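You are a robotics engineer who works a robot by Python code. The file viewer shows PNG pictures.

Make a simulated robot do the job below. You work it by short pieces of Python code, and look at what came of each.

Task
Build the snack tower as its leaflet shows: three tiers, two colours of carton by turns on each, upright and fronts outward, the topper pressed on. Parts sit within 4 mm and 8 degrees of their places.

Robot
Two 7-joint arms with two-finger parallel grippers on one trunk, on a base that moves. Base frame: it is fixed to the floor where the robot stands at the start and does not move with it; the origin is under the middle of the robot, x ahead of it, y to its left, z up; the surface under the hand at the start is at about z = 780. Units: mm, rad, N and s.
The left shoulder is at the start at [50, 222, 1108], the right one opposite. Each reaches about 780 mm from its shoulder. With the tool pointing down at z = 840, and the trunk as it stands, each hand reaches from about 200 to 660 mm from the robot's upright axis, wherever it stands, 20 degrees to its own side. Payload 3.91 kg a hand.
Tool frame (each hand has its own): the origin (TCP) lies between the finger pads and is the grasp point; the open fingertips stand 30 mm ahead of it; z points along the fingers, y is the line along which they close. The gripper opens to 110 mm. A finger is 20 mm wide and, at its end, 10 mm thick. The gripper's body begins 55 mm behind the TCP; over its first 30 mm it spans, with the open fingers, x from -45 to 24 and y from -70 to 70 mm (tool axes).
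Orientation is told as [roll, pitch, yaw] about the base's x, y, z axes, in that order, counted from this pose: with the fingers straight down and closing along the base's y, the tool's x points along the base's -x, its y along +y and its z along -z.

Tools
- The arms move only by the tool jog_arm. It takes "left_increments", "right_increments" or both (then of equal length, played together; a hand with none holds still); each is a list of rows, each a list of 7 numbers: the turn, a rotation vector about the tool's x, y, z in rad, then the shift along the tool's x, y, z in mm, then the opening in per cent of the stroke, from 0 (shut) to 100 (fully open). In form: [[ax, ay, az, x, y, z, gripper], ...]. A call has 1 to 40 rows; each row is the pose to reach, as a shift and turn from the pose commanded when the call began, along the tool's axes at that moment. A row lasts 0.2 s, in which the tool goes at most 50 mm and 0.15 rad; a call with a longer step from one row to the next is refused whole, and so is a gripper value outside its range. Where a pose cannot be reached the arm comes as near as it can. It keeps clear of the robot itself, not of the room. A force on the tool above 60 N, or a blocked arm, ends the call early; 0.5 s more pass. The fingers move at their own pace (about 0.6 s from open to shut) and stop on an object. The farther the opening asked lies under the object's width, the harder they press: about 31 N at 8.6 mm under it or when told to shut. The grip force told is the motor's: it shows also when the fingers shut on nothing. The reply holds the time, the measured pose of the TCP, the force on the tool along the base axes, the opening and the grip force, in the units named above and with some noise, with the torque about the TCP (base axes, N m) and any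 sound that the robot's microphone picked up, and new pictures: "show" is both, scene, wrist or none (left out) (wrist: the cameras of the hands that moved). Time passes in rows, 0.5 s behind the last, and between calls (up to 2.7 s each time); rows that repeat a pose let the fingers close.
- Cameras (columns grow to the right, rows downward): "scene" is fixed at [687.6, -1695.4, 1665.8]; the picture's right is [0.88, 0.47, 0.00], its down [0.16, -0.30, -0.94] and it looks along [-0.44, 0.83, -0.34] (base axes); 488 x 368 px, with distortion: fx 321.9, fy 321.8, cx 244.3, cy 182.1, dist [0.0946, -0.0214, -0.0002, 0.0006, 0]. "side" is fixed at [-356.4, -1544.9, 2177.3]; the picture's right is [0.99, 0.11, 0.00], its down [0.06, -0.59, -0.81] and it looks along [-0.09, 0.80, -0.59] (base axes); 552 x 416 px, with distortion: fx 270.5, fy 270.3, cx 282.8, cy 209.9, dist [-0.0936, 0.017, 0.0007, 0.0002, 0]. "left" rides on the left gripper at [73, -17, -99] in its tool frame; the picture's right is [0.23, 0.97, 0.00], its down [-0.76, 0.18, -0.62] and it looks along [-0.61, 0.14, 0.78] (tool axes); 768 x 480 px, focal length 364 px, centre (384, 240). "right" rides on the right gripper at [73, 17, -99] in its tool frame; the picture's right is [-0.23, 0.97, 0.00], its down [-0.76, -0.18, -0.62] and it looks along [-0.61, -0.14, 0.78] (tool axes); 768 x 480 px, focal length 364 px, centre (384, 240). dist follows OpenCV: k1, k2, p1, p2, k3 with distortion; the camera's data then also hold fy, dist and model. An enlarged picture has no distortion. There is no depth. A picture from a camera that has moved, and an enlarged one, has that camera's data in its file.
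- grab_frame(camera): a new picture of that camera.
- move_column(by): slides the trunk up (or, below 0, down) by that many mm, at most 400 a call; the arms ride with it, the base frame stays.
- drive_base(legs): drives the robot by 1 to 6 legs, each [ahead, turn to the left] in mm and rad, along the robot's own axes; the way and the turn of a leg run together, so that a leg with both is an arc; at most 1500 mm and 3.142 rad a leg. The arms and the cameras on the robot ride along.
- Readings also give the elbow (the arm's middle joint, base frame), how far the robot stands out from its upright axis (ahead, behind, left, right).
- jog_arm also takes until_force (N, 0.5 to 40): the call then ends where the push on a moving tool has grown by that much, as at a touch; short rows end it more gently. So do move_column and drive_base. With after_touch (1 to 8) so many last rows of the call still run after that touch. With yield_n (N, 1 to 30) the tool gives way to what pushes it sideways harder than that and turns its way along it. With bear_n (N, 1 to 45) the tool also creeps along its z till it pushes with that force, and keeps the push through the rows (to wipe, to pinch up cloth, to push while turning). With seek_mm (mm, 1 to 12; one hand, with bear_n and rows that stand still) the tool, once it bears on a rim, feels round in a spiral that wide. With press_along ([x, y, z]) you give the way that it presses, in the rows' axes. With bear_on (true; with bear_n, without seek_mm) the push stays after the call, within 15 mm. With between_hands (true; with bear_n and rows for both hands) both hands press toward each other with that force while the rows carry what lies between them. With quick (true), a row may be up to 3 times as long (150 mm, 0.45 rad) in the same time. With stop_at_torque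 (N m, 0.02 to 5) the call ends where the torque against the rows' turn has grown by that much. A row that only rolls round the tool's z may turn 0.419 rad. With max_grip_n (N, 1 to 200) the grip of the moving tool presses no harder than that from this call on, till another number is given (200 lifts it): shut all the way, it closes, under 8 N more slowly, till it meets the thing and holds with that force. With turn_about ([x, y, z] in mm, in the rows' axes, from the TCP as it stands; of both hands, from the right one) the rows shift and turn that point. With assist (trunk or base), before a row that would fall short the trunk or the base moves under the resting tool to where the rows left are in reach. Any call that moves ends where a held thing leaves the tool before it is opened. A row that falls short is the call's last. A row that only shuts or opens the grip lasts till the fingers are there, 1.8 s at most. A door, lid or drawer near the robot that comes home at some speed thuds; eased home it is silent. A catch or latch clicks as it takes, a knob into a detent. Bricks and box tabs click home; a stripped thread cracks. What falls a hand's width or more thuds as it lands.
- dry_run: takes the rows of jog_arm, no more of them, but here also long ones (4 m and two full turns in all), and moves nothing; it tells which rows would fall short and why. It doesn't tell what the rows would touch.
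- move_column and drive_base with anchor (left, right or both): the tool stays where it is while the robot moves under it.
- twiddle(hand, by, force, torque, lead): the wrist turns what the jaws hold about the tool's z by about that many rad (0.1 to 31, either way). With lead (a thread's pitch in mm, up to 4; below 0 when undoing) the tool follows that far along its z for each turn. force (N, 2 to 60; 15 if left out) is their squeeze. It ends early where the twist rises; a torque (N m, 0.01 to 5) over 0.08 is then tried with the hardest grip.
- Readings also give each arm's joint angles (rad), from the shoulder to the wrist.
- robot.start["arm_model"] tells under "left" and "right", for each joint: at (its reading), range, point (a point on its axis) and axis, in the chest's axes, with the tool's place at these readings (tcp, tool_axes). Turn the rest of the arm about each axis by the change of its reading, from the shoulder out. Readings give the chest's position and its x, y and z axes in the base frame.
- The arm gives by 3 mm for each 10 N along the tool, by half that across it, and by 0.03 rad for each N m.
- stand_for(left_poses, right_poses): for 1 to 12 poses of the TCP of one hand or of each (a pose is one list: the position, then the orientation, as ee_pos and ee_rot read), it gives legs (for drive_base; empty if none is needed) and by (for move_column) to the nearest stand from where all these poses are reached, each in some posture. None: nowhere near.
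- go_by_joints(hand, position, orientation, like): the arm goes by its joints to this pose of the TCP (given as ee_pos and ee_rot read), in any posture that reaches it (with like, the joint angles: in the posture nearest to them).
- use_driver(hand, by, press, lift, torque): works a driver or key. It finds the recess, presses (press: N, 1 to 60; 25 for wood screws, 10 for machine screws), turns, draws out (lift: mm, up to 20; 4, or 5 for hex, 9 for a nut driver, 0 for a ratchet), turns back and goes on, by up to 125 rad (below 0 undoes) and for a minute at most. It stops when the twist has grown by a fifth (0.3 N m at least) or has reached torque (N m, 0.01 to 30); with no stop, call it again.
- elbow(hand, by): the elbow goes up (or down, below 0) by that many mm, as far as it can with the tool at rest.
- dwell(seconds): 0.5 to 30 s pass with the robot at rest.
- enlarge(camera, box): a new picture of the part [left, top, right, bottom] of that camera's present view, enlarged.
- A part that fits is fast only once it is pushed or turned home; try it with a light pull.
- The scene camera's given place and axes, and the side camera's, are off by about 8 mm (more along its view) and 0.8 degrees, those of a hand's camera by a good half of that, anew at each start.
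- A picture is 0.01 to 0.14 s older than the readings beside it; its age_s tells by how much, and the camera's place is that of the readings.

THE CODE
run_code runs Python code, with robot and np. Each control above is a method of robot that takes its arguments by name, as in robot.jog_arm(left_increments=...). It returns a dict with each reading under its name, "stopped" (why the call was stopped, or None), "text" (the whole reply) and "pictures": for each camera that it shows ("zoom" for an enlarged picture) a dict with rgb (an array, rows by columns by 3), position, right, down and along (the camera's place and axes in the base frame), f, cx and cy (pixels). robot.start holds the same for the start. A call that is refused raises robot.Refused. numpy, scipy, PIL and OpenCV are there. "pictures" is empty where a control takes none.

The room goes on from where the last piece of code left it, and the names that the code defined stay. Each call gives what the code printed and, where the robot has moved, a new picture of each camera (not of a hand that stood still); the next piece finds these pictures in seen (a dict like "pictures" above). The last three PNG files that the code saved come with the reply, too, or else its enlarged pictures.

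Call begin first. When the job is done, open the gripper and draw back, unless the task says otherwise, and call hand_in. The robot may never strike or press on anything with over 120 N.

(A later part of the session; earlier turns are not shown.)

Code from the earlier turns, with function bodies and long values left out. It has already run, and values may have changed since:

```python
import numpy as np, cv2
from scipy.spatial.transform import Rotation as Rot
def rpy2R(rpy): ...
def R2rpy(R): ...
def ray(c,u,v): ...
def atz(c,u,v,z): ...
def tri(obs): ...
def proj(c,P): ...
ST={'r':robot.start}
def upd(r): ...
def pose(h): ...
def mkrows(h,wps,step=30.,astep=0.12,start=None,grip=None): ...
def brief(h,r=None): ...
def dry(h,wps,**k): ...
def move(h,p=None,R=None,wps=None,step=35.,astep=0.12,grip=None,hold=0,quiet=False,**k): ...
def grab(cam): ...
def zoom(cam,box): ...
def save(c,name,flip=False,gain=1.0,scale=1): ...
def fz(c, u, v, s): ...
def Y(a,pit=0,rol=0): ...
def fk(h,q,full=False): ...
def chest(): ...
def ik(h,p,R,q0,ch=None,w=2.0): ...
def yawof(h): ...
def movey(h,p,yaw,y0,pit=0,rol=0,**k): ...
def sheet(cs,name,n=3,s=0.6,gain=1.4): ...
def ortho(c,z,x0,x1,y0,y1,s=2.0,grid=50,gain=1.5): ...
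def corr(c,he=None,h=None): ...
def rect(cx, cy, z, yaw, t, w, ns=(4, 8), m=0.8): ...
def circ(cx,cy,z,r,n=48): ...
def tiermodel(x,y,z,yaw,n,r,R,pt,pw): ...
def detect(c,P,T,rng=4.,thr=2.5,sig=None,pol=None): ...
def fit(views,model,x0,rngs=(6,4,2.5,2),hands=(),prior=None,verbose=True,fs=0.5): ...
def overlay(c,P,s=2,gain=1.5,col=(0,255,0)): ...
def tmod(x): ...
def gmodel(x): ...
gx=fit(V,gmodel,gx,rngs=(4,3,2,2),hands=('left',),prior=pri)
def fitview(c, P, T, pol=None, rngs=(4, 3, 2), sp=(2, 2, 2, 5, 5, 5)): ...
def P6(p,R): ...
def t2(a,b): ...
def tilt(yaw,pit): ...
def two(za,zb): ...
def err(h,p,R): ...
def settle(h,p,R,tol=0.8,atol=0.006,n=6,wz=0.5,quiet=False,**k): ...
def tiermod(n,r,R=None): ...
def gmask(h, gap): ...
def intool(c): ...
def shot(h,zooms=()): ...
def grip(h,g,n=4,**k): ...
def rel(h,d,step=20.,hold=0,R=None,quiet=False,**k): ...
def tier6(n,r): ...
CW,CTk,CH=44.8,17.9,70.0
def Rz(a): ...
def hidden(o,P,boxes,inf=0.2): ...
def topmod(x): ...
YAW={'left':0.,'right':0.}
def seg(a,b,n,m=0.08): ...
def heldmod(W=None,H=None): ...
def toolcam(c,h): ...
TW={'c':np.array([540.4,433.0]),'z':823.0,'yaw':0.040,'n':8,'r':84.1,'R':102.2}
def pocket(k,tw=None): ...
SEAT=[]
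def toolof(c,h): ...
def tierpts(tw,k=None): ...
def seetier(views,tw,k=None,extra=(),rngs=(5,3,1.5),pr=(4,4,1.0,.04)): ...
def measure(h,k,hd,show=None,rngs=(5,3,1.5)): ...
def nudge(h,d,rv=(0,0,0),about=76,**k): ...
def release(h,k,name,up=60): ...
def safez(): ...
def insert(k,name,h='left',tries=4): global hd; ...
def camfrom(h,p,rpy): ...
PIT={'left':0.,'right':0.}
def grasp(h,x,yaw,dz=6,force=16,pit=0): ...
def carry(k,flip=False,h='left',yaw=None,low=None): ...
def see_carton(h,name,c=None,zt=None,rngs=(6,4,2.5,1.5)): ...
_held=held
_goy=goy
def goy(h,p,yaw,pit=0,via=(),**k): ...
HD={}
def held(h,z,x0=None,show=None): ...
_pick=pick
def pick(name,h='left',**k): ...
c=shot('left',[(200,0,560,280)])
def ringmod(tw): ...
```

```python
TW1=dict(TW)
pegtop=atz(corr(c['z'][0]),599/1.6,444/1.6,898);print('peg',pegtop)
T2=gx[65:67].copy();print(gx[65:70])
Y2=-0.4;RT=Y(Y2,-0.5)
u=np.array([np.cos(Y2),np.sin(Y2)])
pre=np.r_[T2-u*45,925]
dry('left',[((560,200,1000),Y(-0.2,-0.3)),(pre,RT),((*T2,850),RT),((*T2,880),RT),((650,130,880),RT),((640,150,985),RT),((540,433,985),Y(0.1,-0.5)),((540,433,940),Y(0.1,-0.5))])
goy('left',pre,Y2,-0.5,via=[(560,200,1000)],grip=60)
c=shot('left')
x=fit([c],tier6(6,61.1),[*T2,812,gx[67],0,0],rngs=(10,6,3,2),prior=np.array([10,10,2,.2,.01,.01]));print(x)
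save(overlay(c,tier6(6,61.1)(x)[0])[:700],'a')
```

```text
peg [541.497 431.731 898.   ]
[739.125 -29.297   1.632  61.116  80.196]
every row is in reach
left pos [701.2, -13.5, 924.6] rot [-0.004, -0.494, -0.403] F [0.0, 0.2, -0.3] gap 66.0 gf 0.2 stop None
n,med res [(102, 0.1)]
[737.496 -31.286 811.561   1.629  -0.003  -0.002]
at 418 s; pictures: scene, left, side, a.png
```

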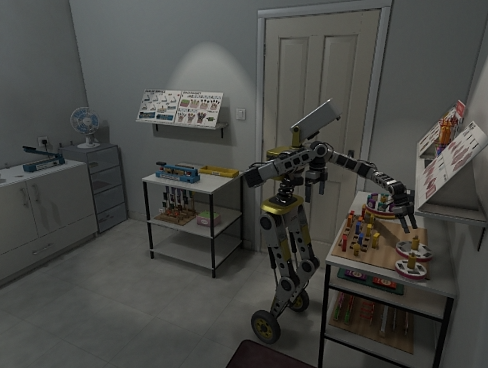

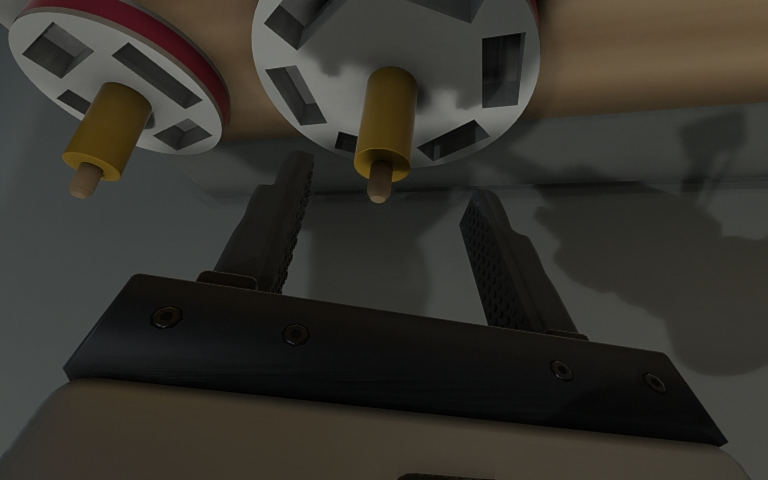

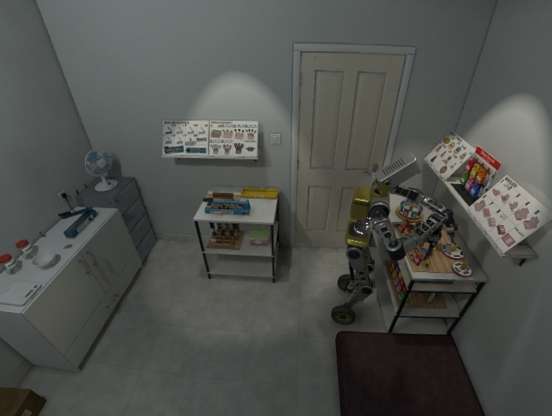

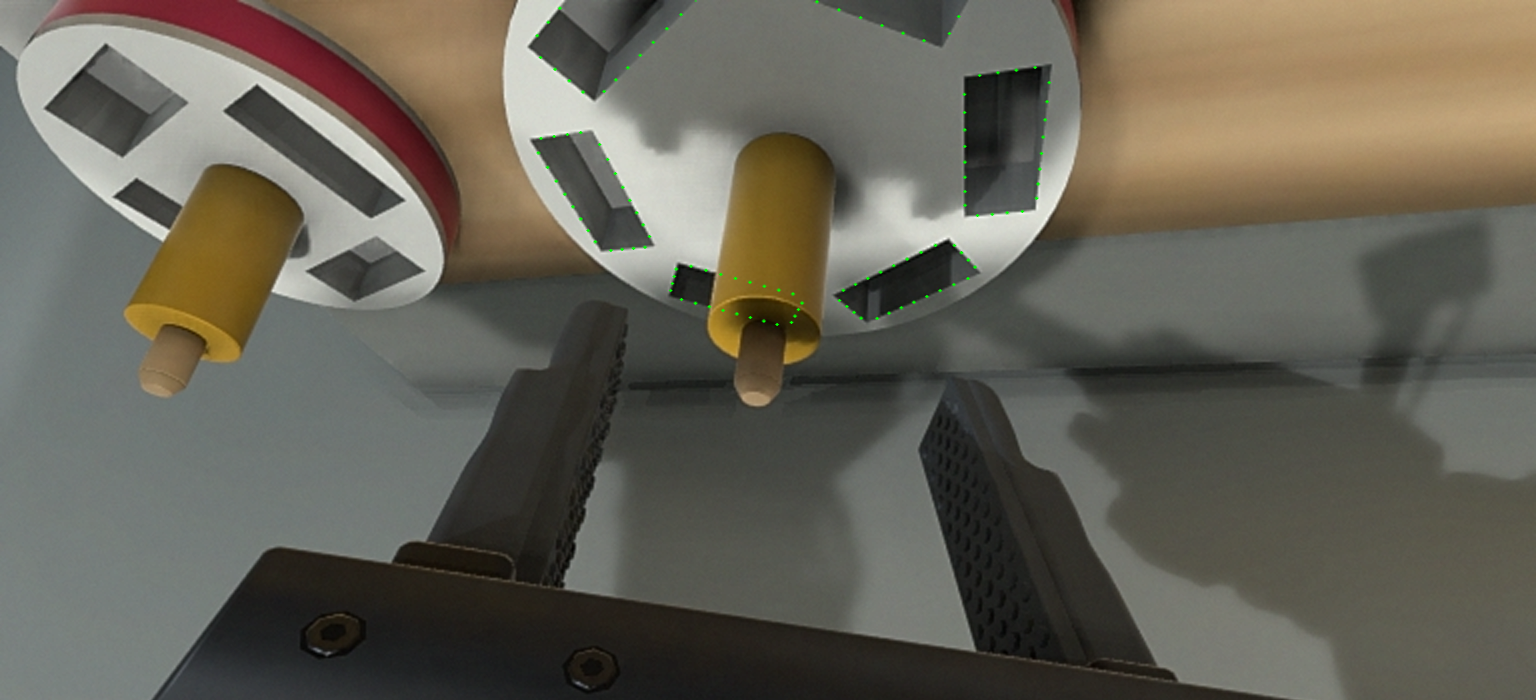

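```python
T2=x[:2].copy()
r=move('left',(*T2,850),RT,step=12,until_force=6);assert not r['stopped']
settle('left',(*T2,850),RT,tol=1.2)
c=shot('left')
x=fit([c],tier6(6,61.1),[*T2,812,1.63,0,0],rngs=(10,6,3,2),prior=np.array([10,10,2,.2,.01,.01]));print(x,c['tool'][0])
assert np.linalg.norm(x[:2]-c['tool'][0][:2])<3
r=grip('left',0,max_grip_n=200);assert 27<r['left_finger_gap']<31
rel('left',(0,0,25),step=6)
move('left',(655,125,880),RT,step=20)
move('left',(635,150,990),RT,step=25,hold=2)
c=shot('left');p=c['tool'][0]
x=fit([c],tier6(6,61.1),[p[0],p[1],p[2]-39,1.63,0,0],rngs=(10,6,3,2),prior=np.array([10,10,3,.2,.05,.05]));print(x,p,x[:3]-p)
save(overlay(c,tier6(6,61.1)(x)[0])[:700],'a')
```

```text
left pos [734.0, -32.5, 853.5] rot [0.0, -0.499, -0.399] F [0.3, -0.1, 1.1] gap 66.0 gf 0.0 stop None
settled 2 [738.6 -31.4 849.8] err [-1.104  0.114  0.2  ] [-0.    -0.001  0.001]
n,med res [(87, 0.16)]
[737.832 -31.675 809.849   1.63   -0.004   0.   ] [738.5 -31.6 849.8]
left pos [738.5, -31.7, 849.7] rot [0.0, -0.499, -0.401] F [0.0, -0.2, -0.6] gap 29.2 gf 30.7 stop None
left pos [738.5, -30.0, 872.0] rot [0.0, -0.499, -0.401] F [-0.4, -0.5, -1.4] gap 29.2 gf 30.9 stop None
left pos [652.2, 124.4, 880.5] rot [0.0, -0.499, -0.401] F [-1.1, -0.1, -0.7] gap 29.2 gf 30.9 stop None
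left pos [633.9, 151.1, 989.3] rot [0.0, -0.499, -0.401] F [0.3, -0.2, -0.2] gap 29.2 gf 30.8 stop None
n,med res [(87, 0.12)]
[634.775 151.812 952.349   1.632  -0.002   0.001] [634.  151.2 989.2] [  0.775   0.612 -36.851]
at 431 s; pictures: scene, left, side, a.png
```

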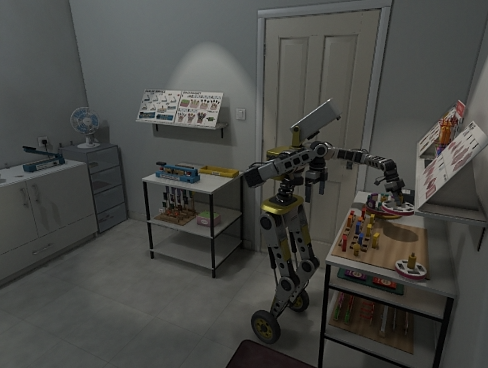

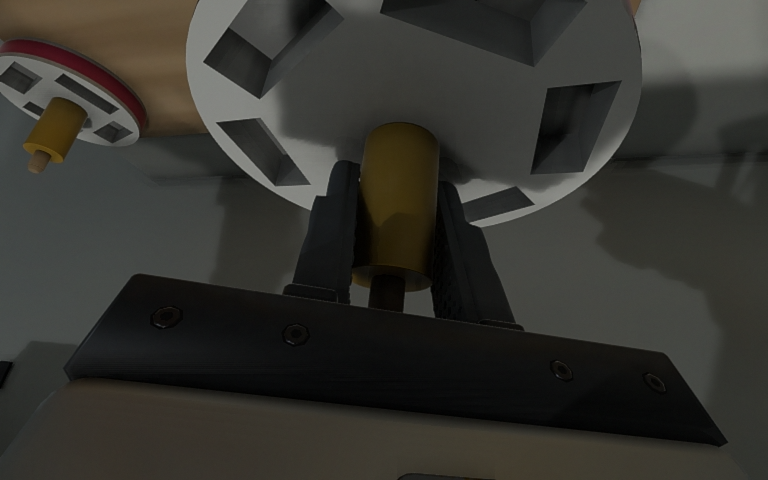

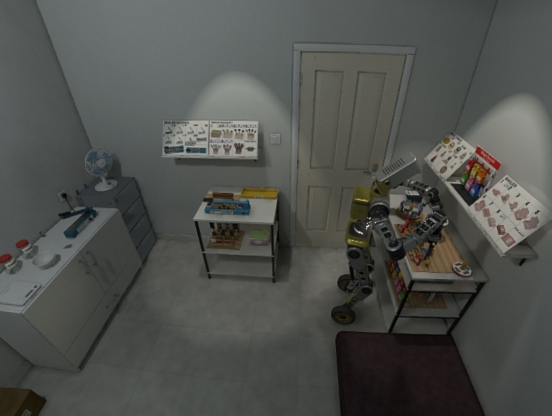

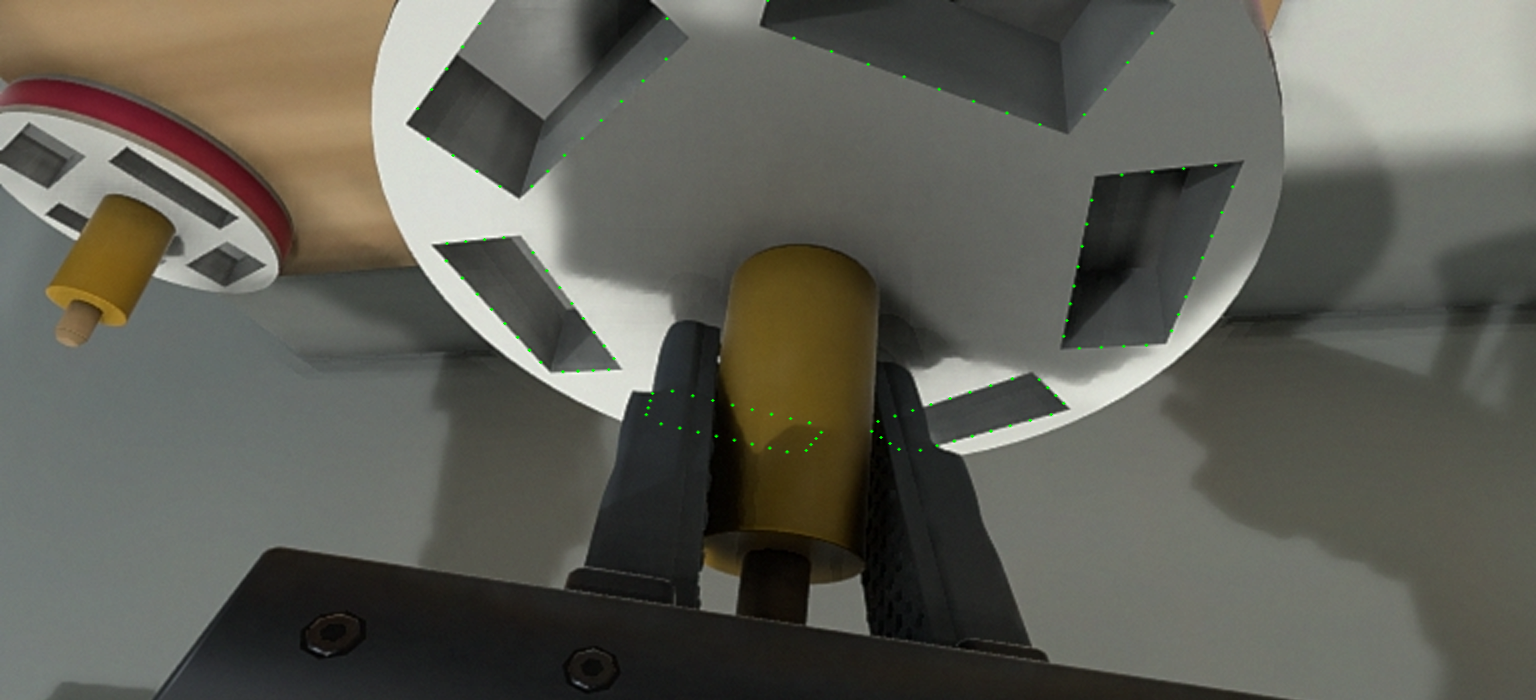

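```python
BC=np.array([540.1,432.6])
off=Rz(0.504)@(x[:3]-p);RT=Y(0.103,-0.5)
tg=np.r_[BC-off[:2],904+24-off[2]]
goy('left',(*tg[:2],992),0.103,-0.5,via=[(580,290,992)],step=25)
settle('left',(*tg[:2],992),RT,tol=2)
r=move('left',tg,RT,step=8,until_force=4)
settle('left',tg,RT,tol=0.7,n=8)
c=shot('left')
save(overlay(c,np.vstack([ringmod(TW1),circ(*BC,798.2,119.9,120)[0]]))[:700],'a')
zb1=zoom('scene',[355,175,415,225]);save(zb1,'b',gain=1.6,scale=1.6)
```

```text
left pos [538.9, 431.6, 991.7] rot [-0.003, -0.503, 0.11] F [-0.2, -0.6, -0.9] gap 29.2 gf 30.9 stop None
settled 2 [539.6 431.4 990.7] err [0.117 0.289 1.3  ] [0.003 0.003 0.003]
left pos [540.0, 432.1, 964.1] rot [0.004, -0.492, 0.101] F [0.0, -0.5, -0.3] gap 29.2 gf 30.9 stop None
settled 4 [539.9 432.  964.3] err [-0.183 -0.311  0.551] [-0.004  0.004  0.   ]
at 439 s; pictures: scene, left, side, a.png, b.png
```

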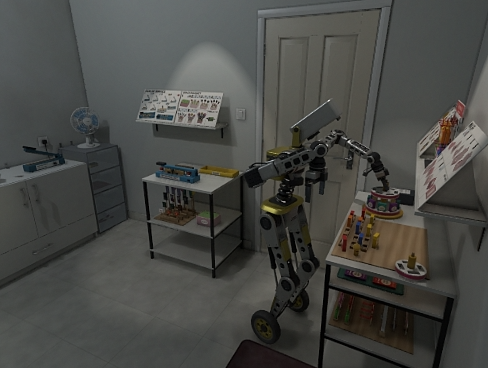

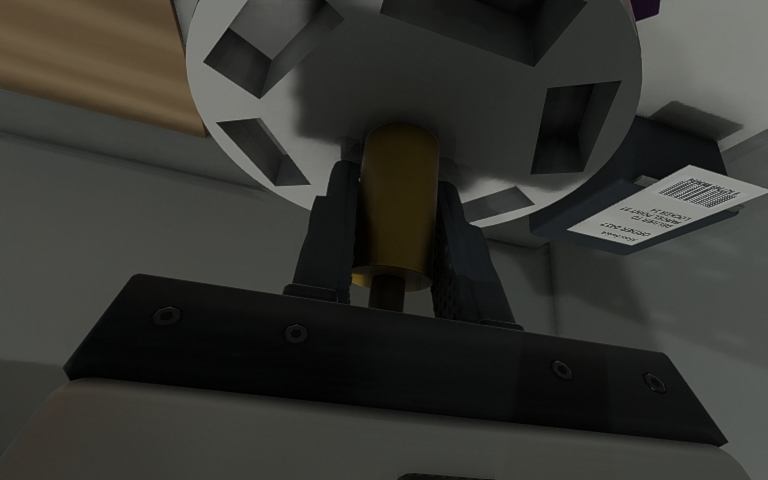

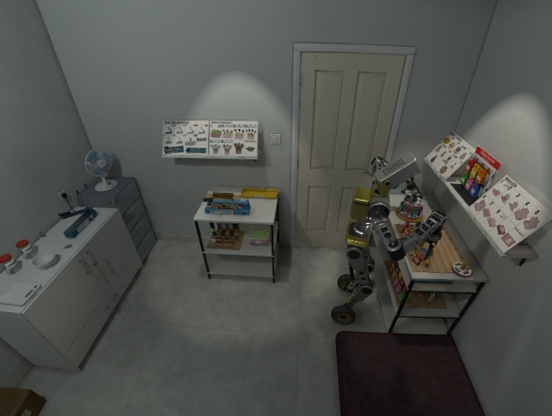

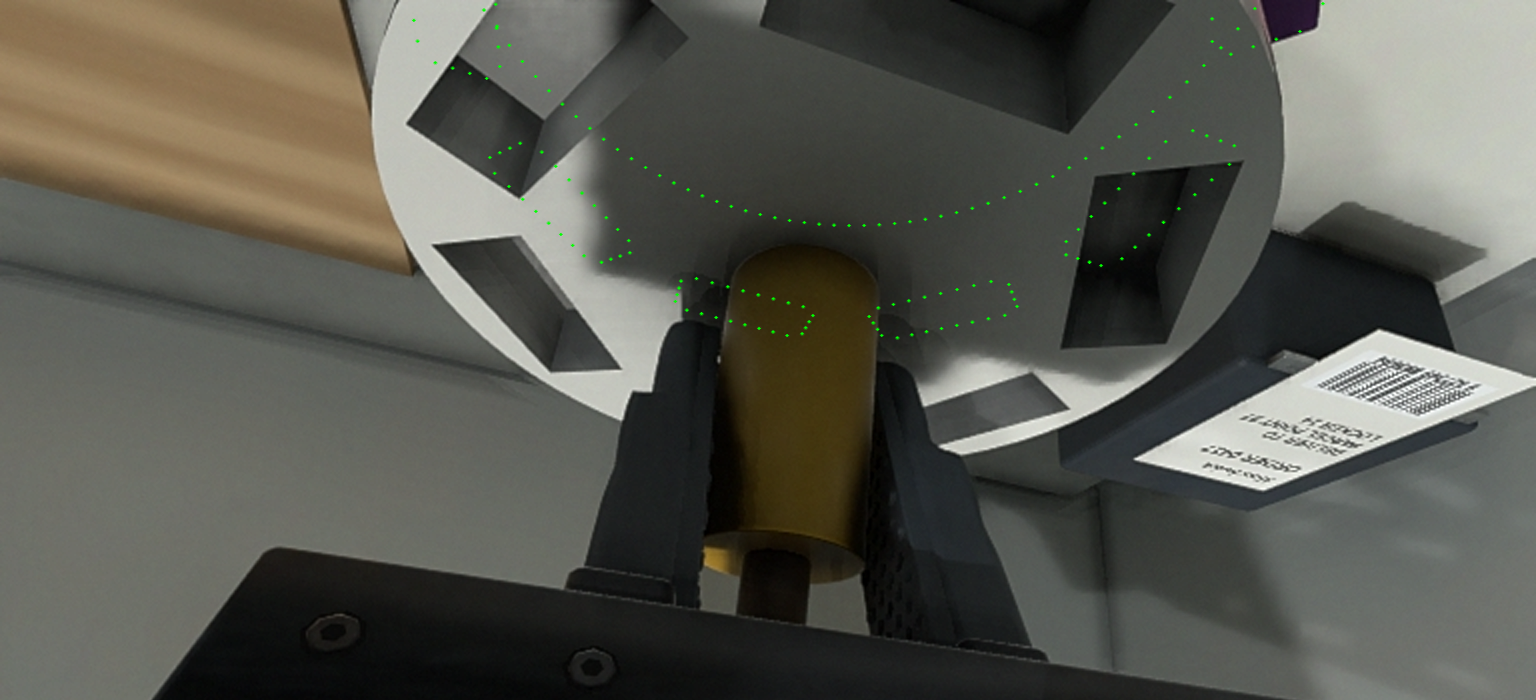

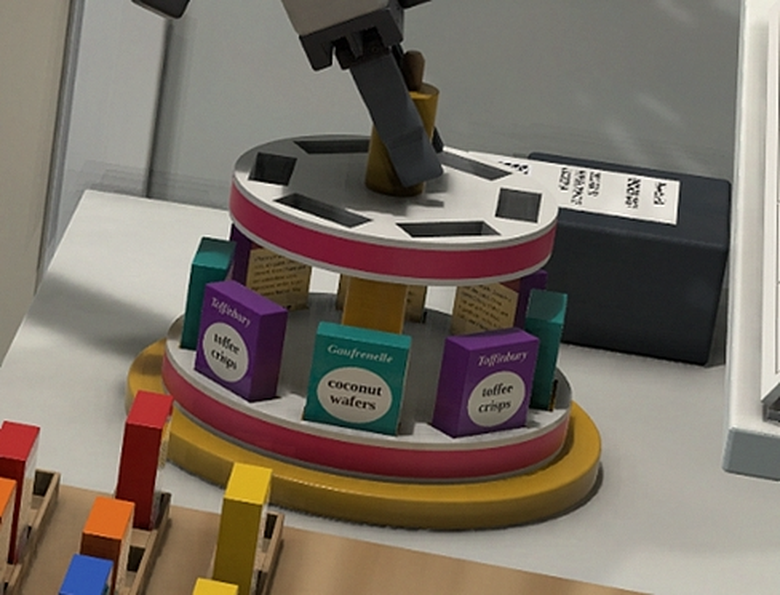

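```python
r=rel('left',(0,0,-31),step=2,until_force=7);print('bottom at',pose('left')[0][2]+off[2]-24,r['left_moment'])
zb1=zoom('scene',[355,175,415,225]);save(zb1,'b',gain=1.6,scale=1.6)
```

```text
left pos [540.2, 430.7, 941.5] rot [0.004, -0.504, 0.101] F [-0.3, -0.2, 0.5] gap 29.2 gf 31.3 stop stopped in row 15 (left hand): the force on the tool changed by as much as was asked; the commanded pose now lies on the row's line, as far along as the tool got
bottom at 880.649479558512 [0.01, 0.02, -0.01]
at 442 s; pictures: scene, left, side, b.png
```

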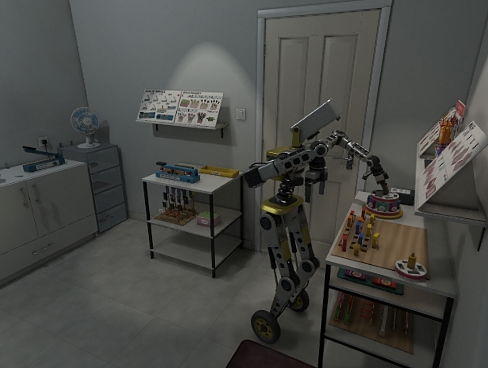

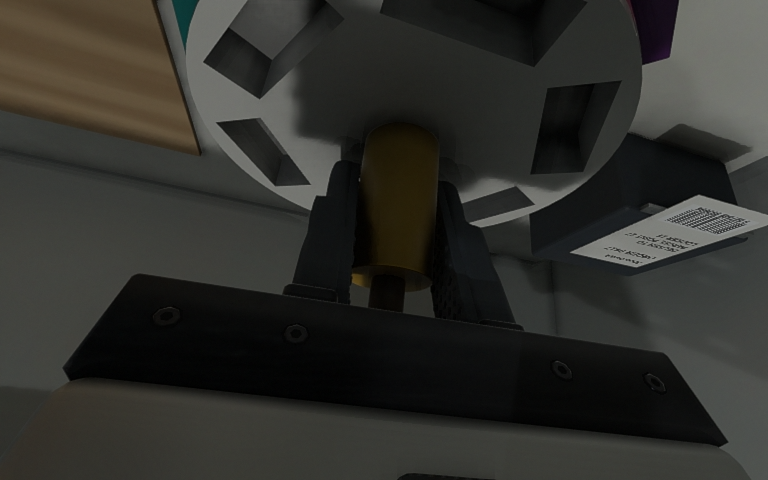

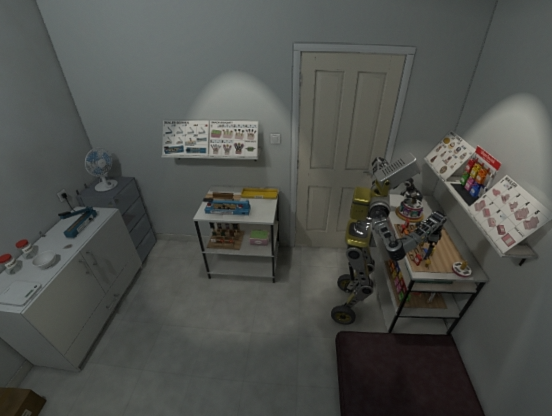

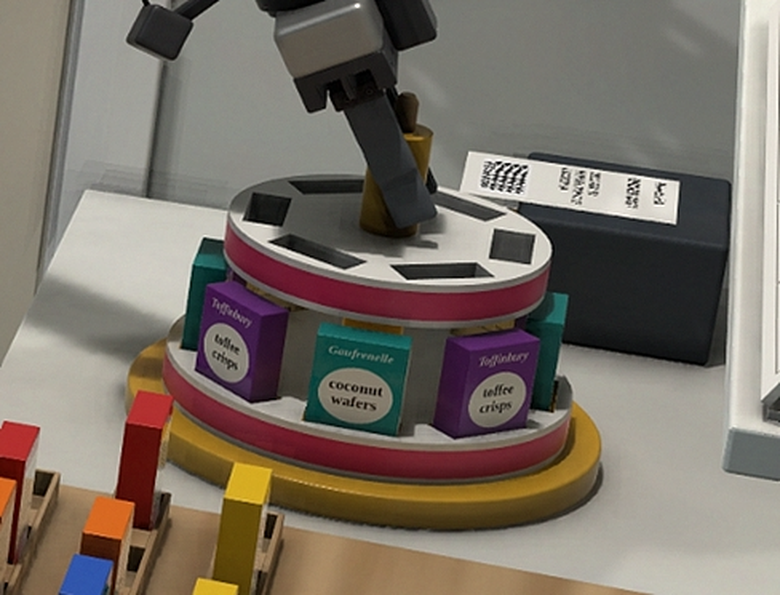

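```python
r=rel('left',(0,0,-10),step=1,until_force=18)
grip('left',50)
rel('left',(-25,-2,70),step=20)
goy('left',(505,428,1060),0,grip=100)
c=shot('left',[(200,0,560,280)])
x=fit([c,c['z'][0]],tier6(6,61.1),[*BC,904,0.042,0,0],rngs=(8,5,3,2),prior=np.array([10,10,3,.2,.05,.05]));print(x)
save(overlay(c['z'][0],np.vstack([ringmod(TW1),tier6(6,61.1)(x)[0]]),s=1.6,gain=1.8),'b')
```

```text
left pos [540.1, 430.6, 941.5] rot [0.007, -0.508, 0.103] F [-2.3, 1.6, 17.2] gap 29.2 gf 30.6 stop None
left pos [540.2, 430.7, 941.6] rot [0.004, -0.504, 0.102] F [-0.5, -0.1, 0.1] gap 55.0 gf 0.1 stop None
left pos [516.5, 428.6, 1003.0] rot [0.004, -0.505, 0.102] F [-0.2, 0.3, 0.6] gap 55.0 gf 0.2 stop None
left pos [505.6, 429.9, 1057.0] rot [-0.004, -0.001, -0.001] F [-0.4, -1.0, 0.5] gap 109.6 gf 0.1 stop None
n,med res [(141, 0.07), (143, 0.15)]
[541.258 432.023 902.852   0.04    0.004  -0.005]
at 450 s; pictures: scene, left, side, b.png
```

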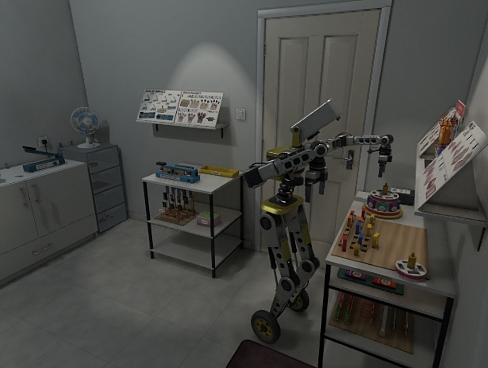

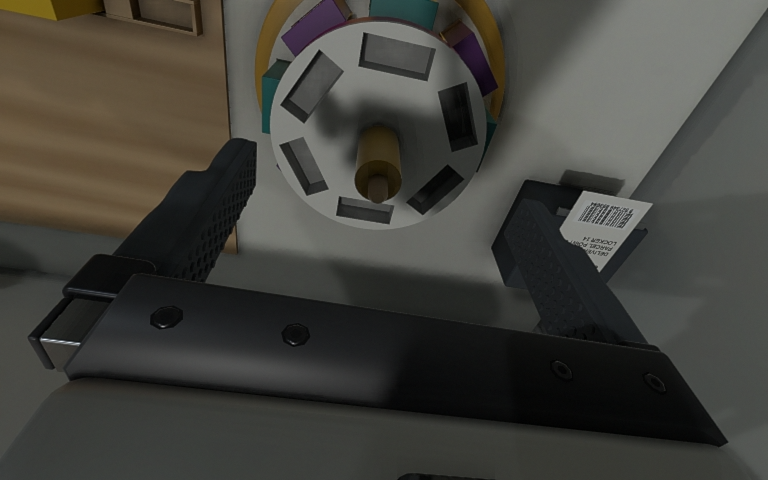

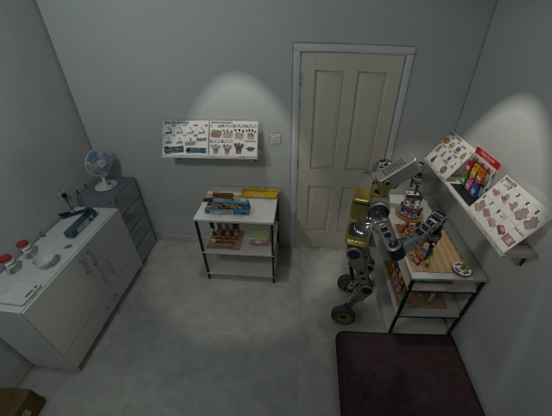

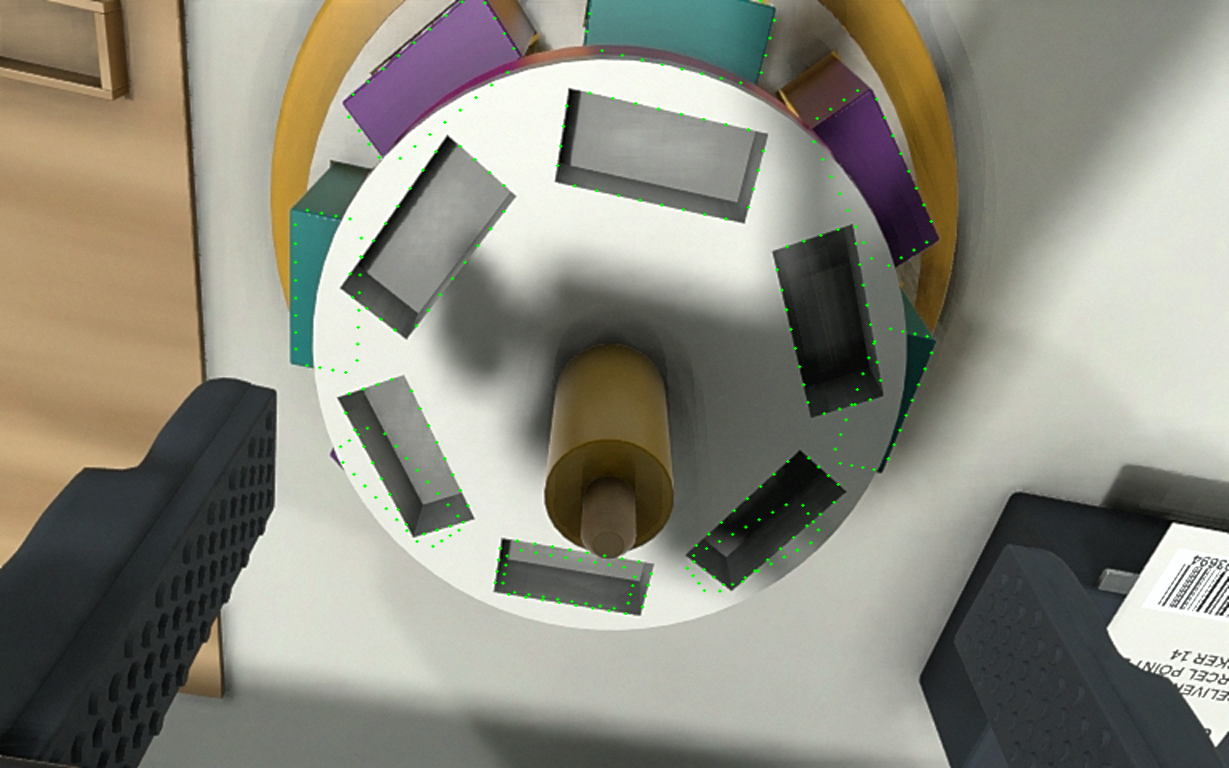

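```python
TW={'c':np.array([540.3,432.4]),'z':903.0,'yaw':0.040,'n':6,'r':61.1,'R':80.2};SEAT.clear()
pick('B1');carry(3);insert(3,'B1')
```

```text
B1 seen [456.281 233.461 856.5     0.047] moved [ 0.468 -0.801] inl 40 / 40
settled 2 [456.6 233.2 862.2] err [-0.319  0.261  0.3  ] [ 0.003 -0.004 -0.002]
left pos [457.2, 234.3, 862.6] rot [-0.004, -0.003, 0.042] F [-0.4, -0.1, -0.9] gap 44.0 gf 15.1 stop None
in hand [-0.933 -0.547  6.762 -0.006 -0.001 -0.002] [-1.005 -0.154 76.761] 69
held [-1.01  -0.55   6.839 -0.006  0.    -0.002] [-1.008 -0.156 76.838] 71
  off [-2.442 -0.946] gap 16.2 dyaw -0.003 tilt [-0.012  0.002] tier [542.647 431.573 902.935   0.04 ] [(113, 116), (64, 68)]
  off [-0.17  -0.979] gap 3.3 dyaw -0.003 tilt [ 0.001 -0.   ] tier [541.151 431.032 903.456   0.04 ] [(101, 105), (51, 54)]
  off [0.27  0.262] gap 3.3 dyaw 0.005 tilt [ 0.001 -0.002] tier [540.958 432.414 903.464   0.041] [(93, 100), (51, 51)]
depth 21.9 [0.1, 0.1, 0.3]
left pos [479.8, 428.1, 955.8] rot [-0.007, 0.003, 0.034] F [-0.5, 0.4, 0.6] gap 50.8 gf 0.1 stop None
at 479 s; pictures: scene, left, side, a.png
```

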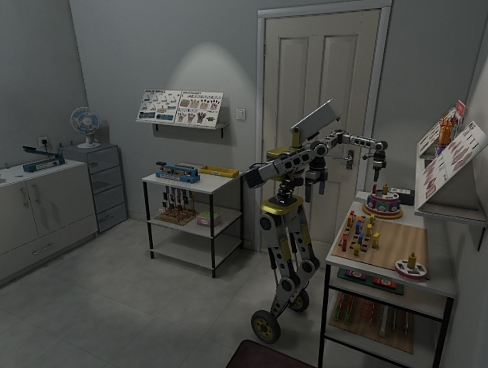

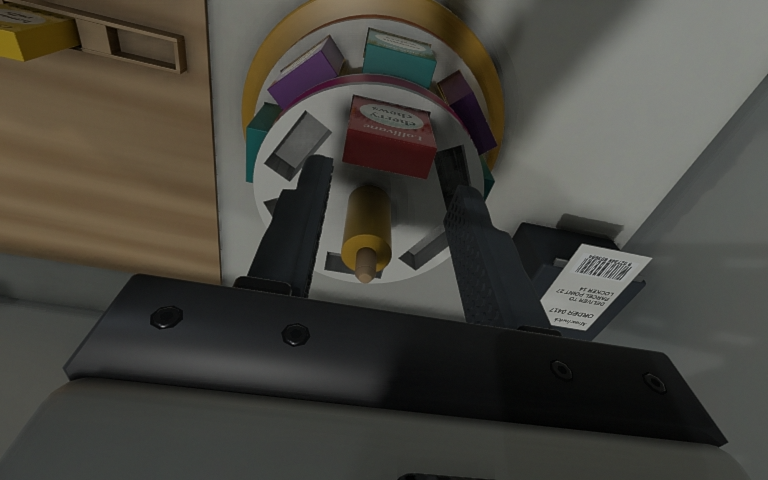

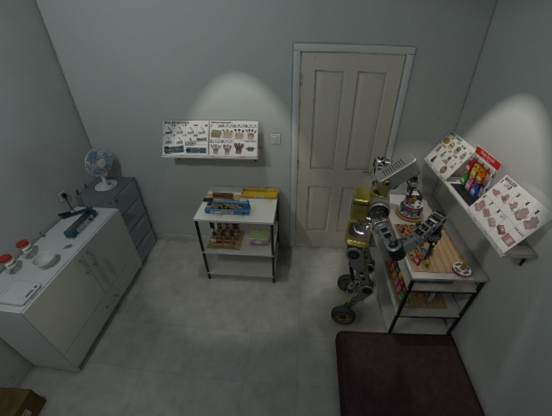

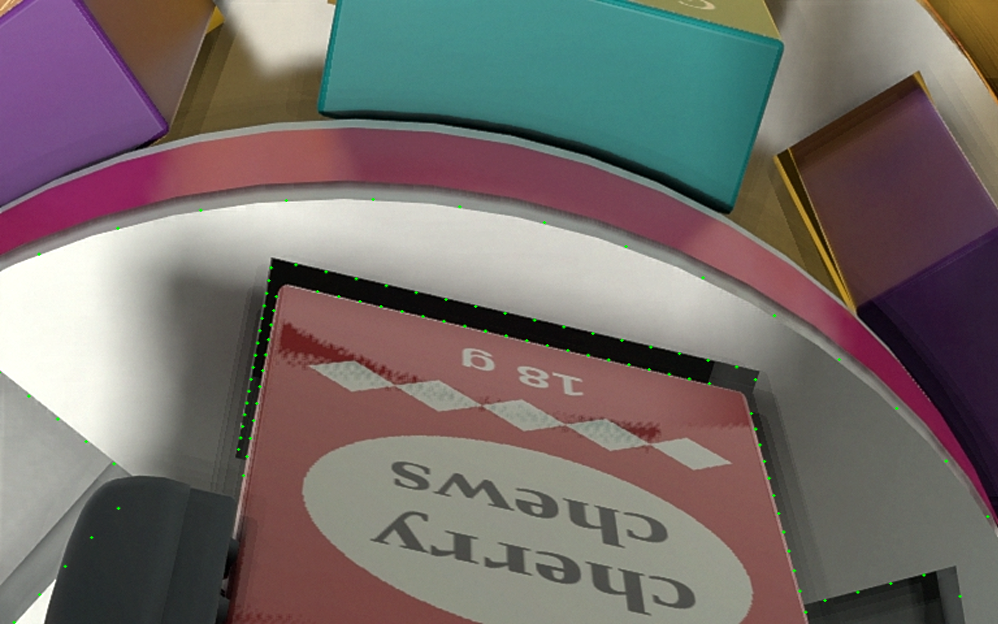

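```python
pick('C2');carry(2);insert(2,'C2')
pick('C4');carry(4);insert(4,'C4')
```

```text
C2 seen [513.184 165.048 856.5     0.042] moved [-0.575 -1.364] inl 40 / 40
settled 3 [514.  163.8 863.5] err [-0.816  1.248 -1.   ] [-0.006 -0.    -0.002]
left pos [514.0, 163.7, 863.6] rot [0.004, 0.0, 0.044] F [-0.7, 0.1, -0.3] gap 43.7 gf 13.9 stop None
in hand [-1.201 -0.44   7.174  0.    -0.002 -0.012] [-1.368 -0.453 77.173] 72
held [-1.239 -0.373  7.214  0.001 -0.003 -0.011] [-1.43  -0.43  77.214] 72
  off [0.787 1.782] gap 13.5 dyaw 0.007 tilt [0.005 0.007] tier [540.874 430.669 903.202   0.058] [(72, 77), (45, 47)]
  off [-1.741  0.687] gap 3.7 dyaw -0.002 tilt [-0.004  0.004] tier [541.002 431.474 903.81    0.058] [(81, 86), (48, 52)]
  off [0.101 0.391] gap 3.7 dyaw -0.002 tilt [ 0.001 -0.006] tier [539.54  431.972 904.035   0.058] [(88, 93), (47, 50)]
depth 24.5 [-1.2, -0.9, 0.6]
left pos [508.5, 483.4, 955.9] rot [-0.005, 0.007, -0.997] F [1.1, 1.2, -0.6] gap 50.8 gf 0.1 stop None
C4 seen [518.95   25.453 856.5     0.043] moved [-0.597 -1.392] inl 40 / 40
settled 0 [518.2  25.6 863.1] err [ 0.75  -0.147 -0.6  ] [ 0.002 -0.006 -0.003]
left pos [517.9, 25.6, 862.6] rot [-0.002, 0.006, 0.046] F [0.4, 1.2, 0.2] gap 43.7 gf 15.0 stop None
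in hand [-2.205 -0.564  7.204 -0.005 -0.009 -0.002] [-2.833 -0.216 77.201] 70
held [-2.214 -0.666  7.267 -0.007 -0.009 -0.003] [-2.849 -0.174 77.263] 70
  off [-3.856 -0.749] gap 14.0 dyaw -0.000 tilt [-0.013 -0.   ] tier [537.412 433.084 905.649   0.059] [(45, 87), (36, 41)]
  off [-0.049 -1.405] gap 1.7 dyaw -0.006 tilt [-0.001 -0.004] tier [539.099 431.446 907.646   0.054] [(54, 81), (31, 41)]
  off [ 0.706 -0.967] gap 2.2 dyaw -0.008 tilt [ 0.    -0.003] tier [537.944 431.259 907.483   0.053] [(51, 79), (28, 37)]
  off [1.647 0.443] gap 7.4 dyaw 0.013 tilt [-0.004  0.001] tier [539.801 433.546 904.926   0.069] [(39, 80), (34, 44)]
  off [ 0.881 -0.794] gap 1.1 dyaw 0.012 tilt [-0.001 -0.001] tier [538.332 431.305 905.185   0.075] [(38, 77), (35, 40)]
  off [-1.437  0.386] gap 3.0 dyaw -0.009 tilt [-0.001  0.001] tier [539.156 432.254 905.602   0.063] [(36, 67), (27, 30)]
  off [-2.099 -0.868] gap -3.0 dyaw -0.018 tilt [-0.002 -0.   ] tier [537.859 430.087 910.815   0.043] [(37, 68), (11, 18)]
  off [ 0.788 -0.051] gap 7.6 dyaw -0.000 tilt [-0.002  0.   ] tier [537.879 432.428 905.379   0.054] [(55, 83), (37, 45)]
  off [1.98  1.112] gap 6.4 dyaw 0.013 tilt [-0.002 -0.   ] tier [539.229 432.664 904.418   0.068] [(35, 76), (37, 42)]
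left pos [509.2, 375.3, 960.7] rot [-0.011, 0.008, 1.098] F [0.7, 0.4, 0.4] gap 43.7 gf 14.6 stop stopped in row 20 (left hand): the force on the tool changed by as much as was asked; the commanded pose now lies on the row's line, as far along as the tool got
depth 20.4 [0.7, 0.4, 0.4]
left pos [509.0, 374.5, 961.4] rot [-0.006, 0.016, 1.099] F [0.0, 0.0, 1.1] gap 50.7 gf 0.0 stop None
at 545 s; pictures: scene, left, side, a.png
```

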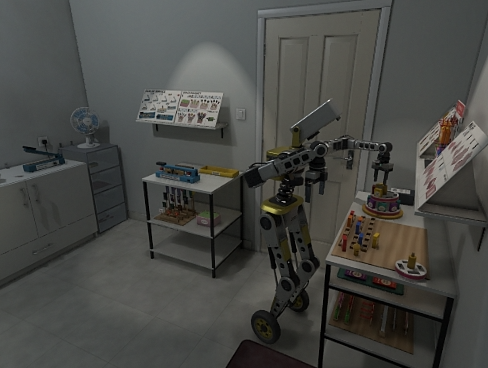

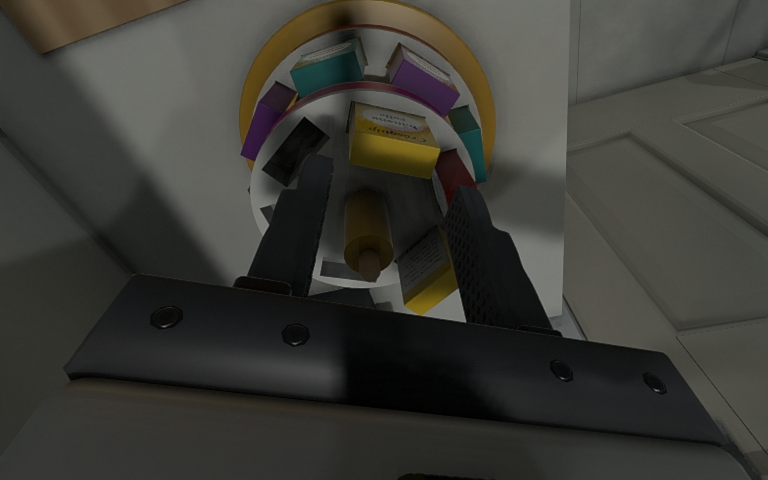

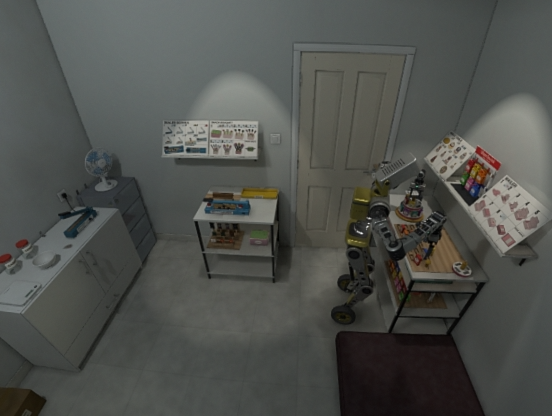

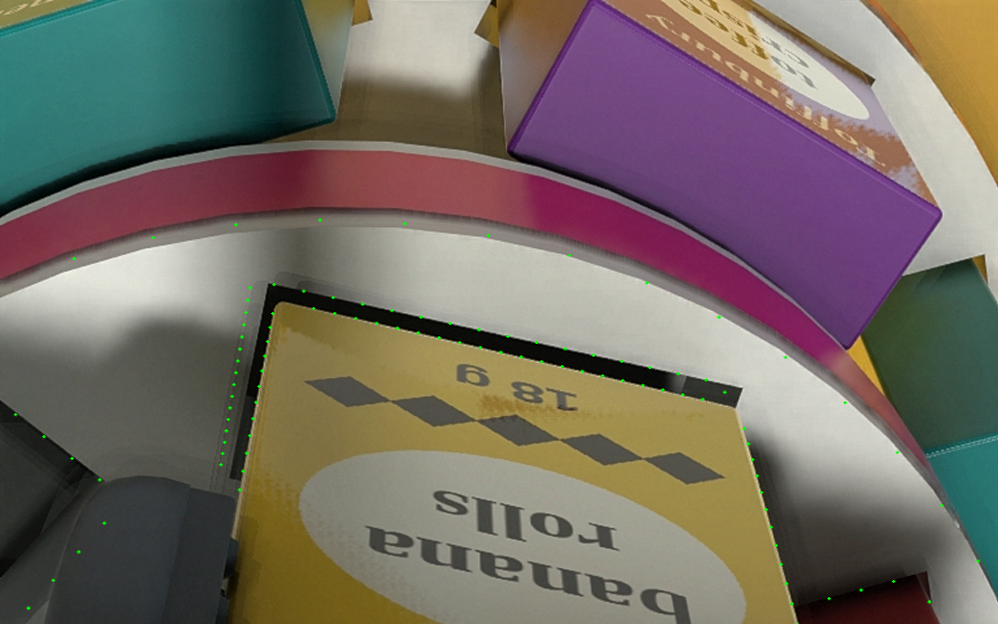

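```python
def tier6v(views,tw,x0=None,rngs=(8,5,3,2)):
    P0,T0,pol=tierpts(tw);x=np.r_[tw['c'],tw['z'],tw['yaw'],0,0] if x0 is None else np.array(x0)
    o=corr(views[0])['position'];col=[(np.r_[tw['c'],tw['z']+38],Rz(a),(15,15,38)) for a in (0,0.785)]
    P=P0@Rz(x[3]).T+x[:3];vis=~hidden(o,P,SEAT+col,inf=3.0)
    def m(x):
        R=Rot.from_rotvec([x[4],x[5],0]).as_matrix()@Rz(x[3]);return P0[vis]@R.T+x[:3],T0[vis]@R.T,pol[vis]
    x=fit(views,m,x,rngs=rngs,prior=np.array([6,6,4,.1,.08,.08]));return x,m(x)[0]
rel('left',(0,0,20))
goy('left',(520,428,1065),0,grip=100)
c=shot('left',[(230,0,530,260)])
x,P=tier6v([c,c['z'][0]],TW);print(x)
save(overlay(c['z'][0],np.vstack([ringmod(TW1),P]),s=1.6,gain=1.8),'a')
zb1=zoom('scene',[355,175,415,225]);save(zb1,'b',gain=1.6,scale=2)
```

```text
left pos [509.0, 375.5, 1041.6] rot [-0.005, 0.015, 1.101] F [-0.1, 0.3, 0.2] gap 50.7 gf 0.0 stop None
left pos [519.4, 427.5, 1065.5] rot [-0.004, -0.004, -0.008] F [0.5, -0.5, 0.4] gap 110.0 gf 0.0 stop None
n,med res [(97, 0.06), (101, 0.14)]
[539.569 430.739 904.754   0.056   0.005  -0.076]
at 549 s; pictures: scene, left, side, a.png, b.png
```

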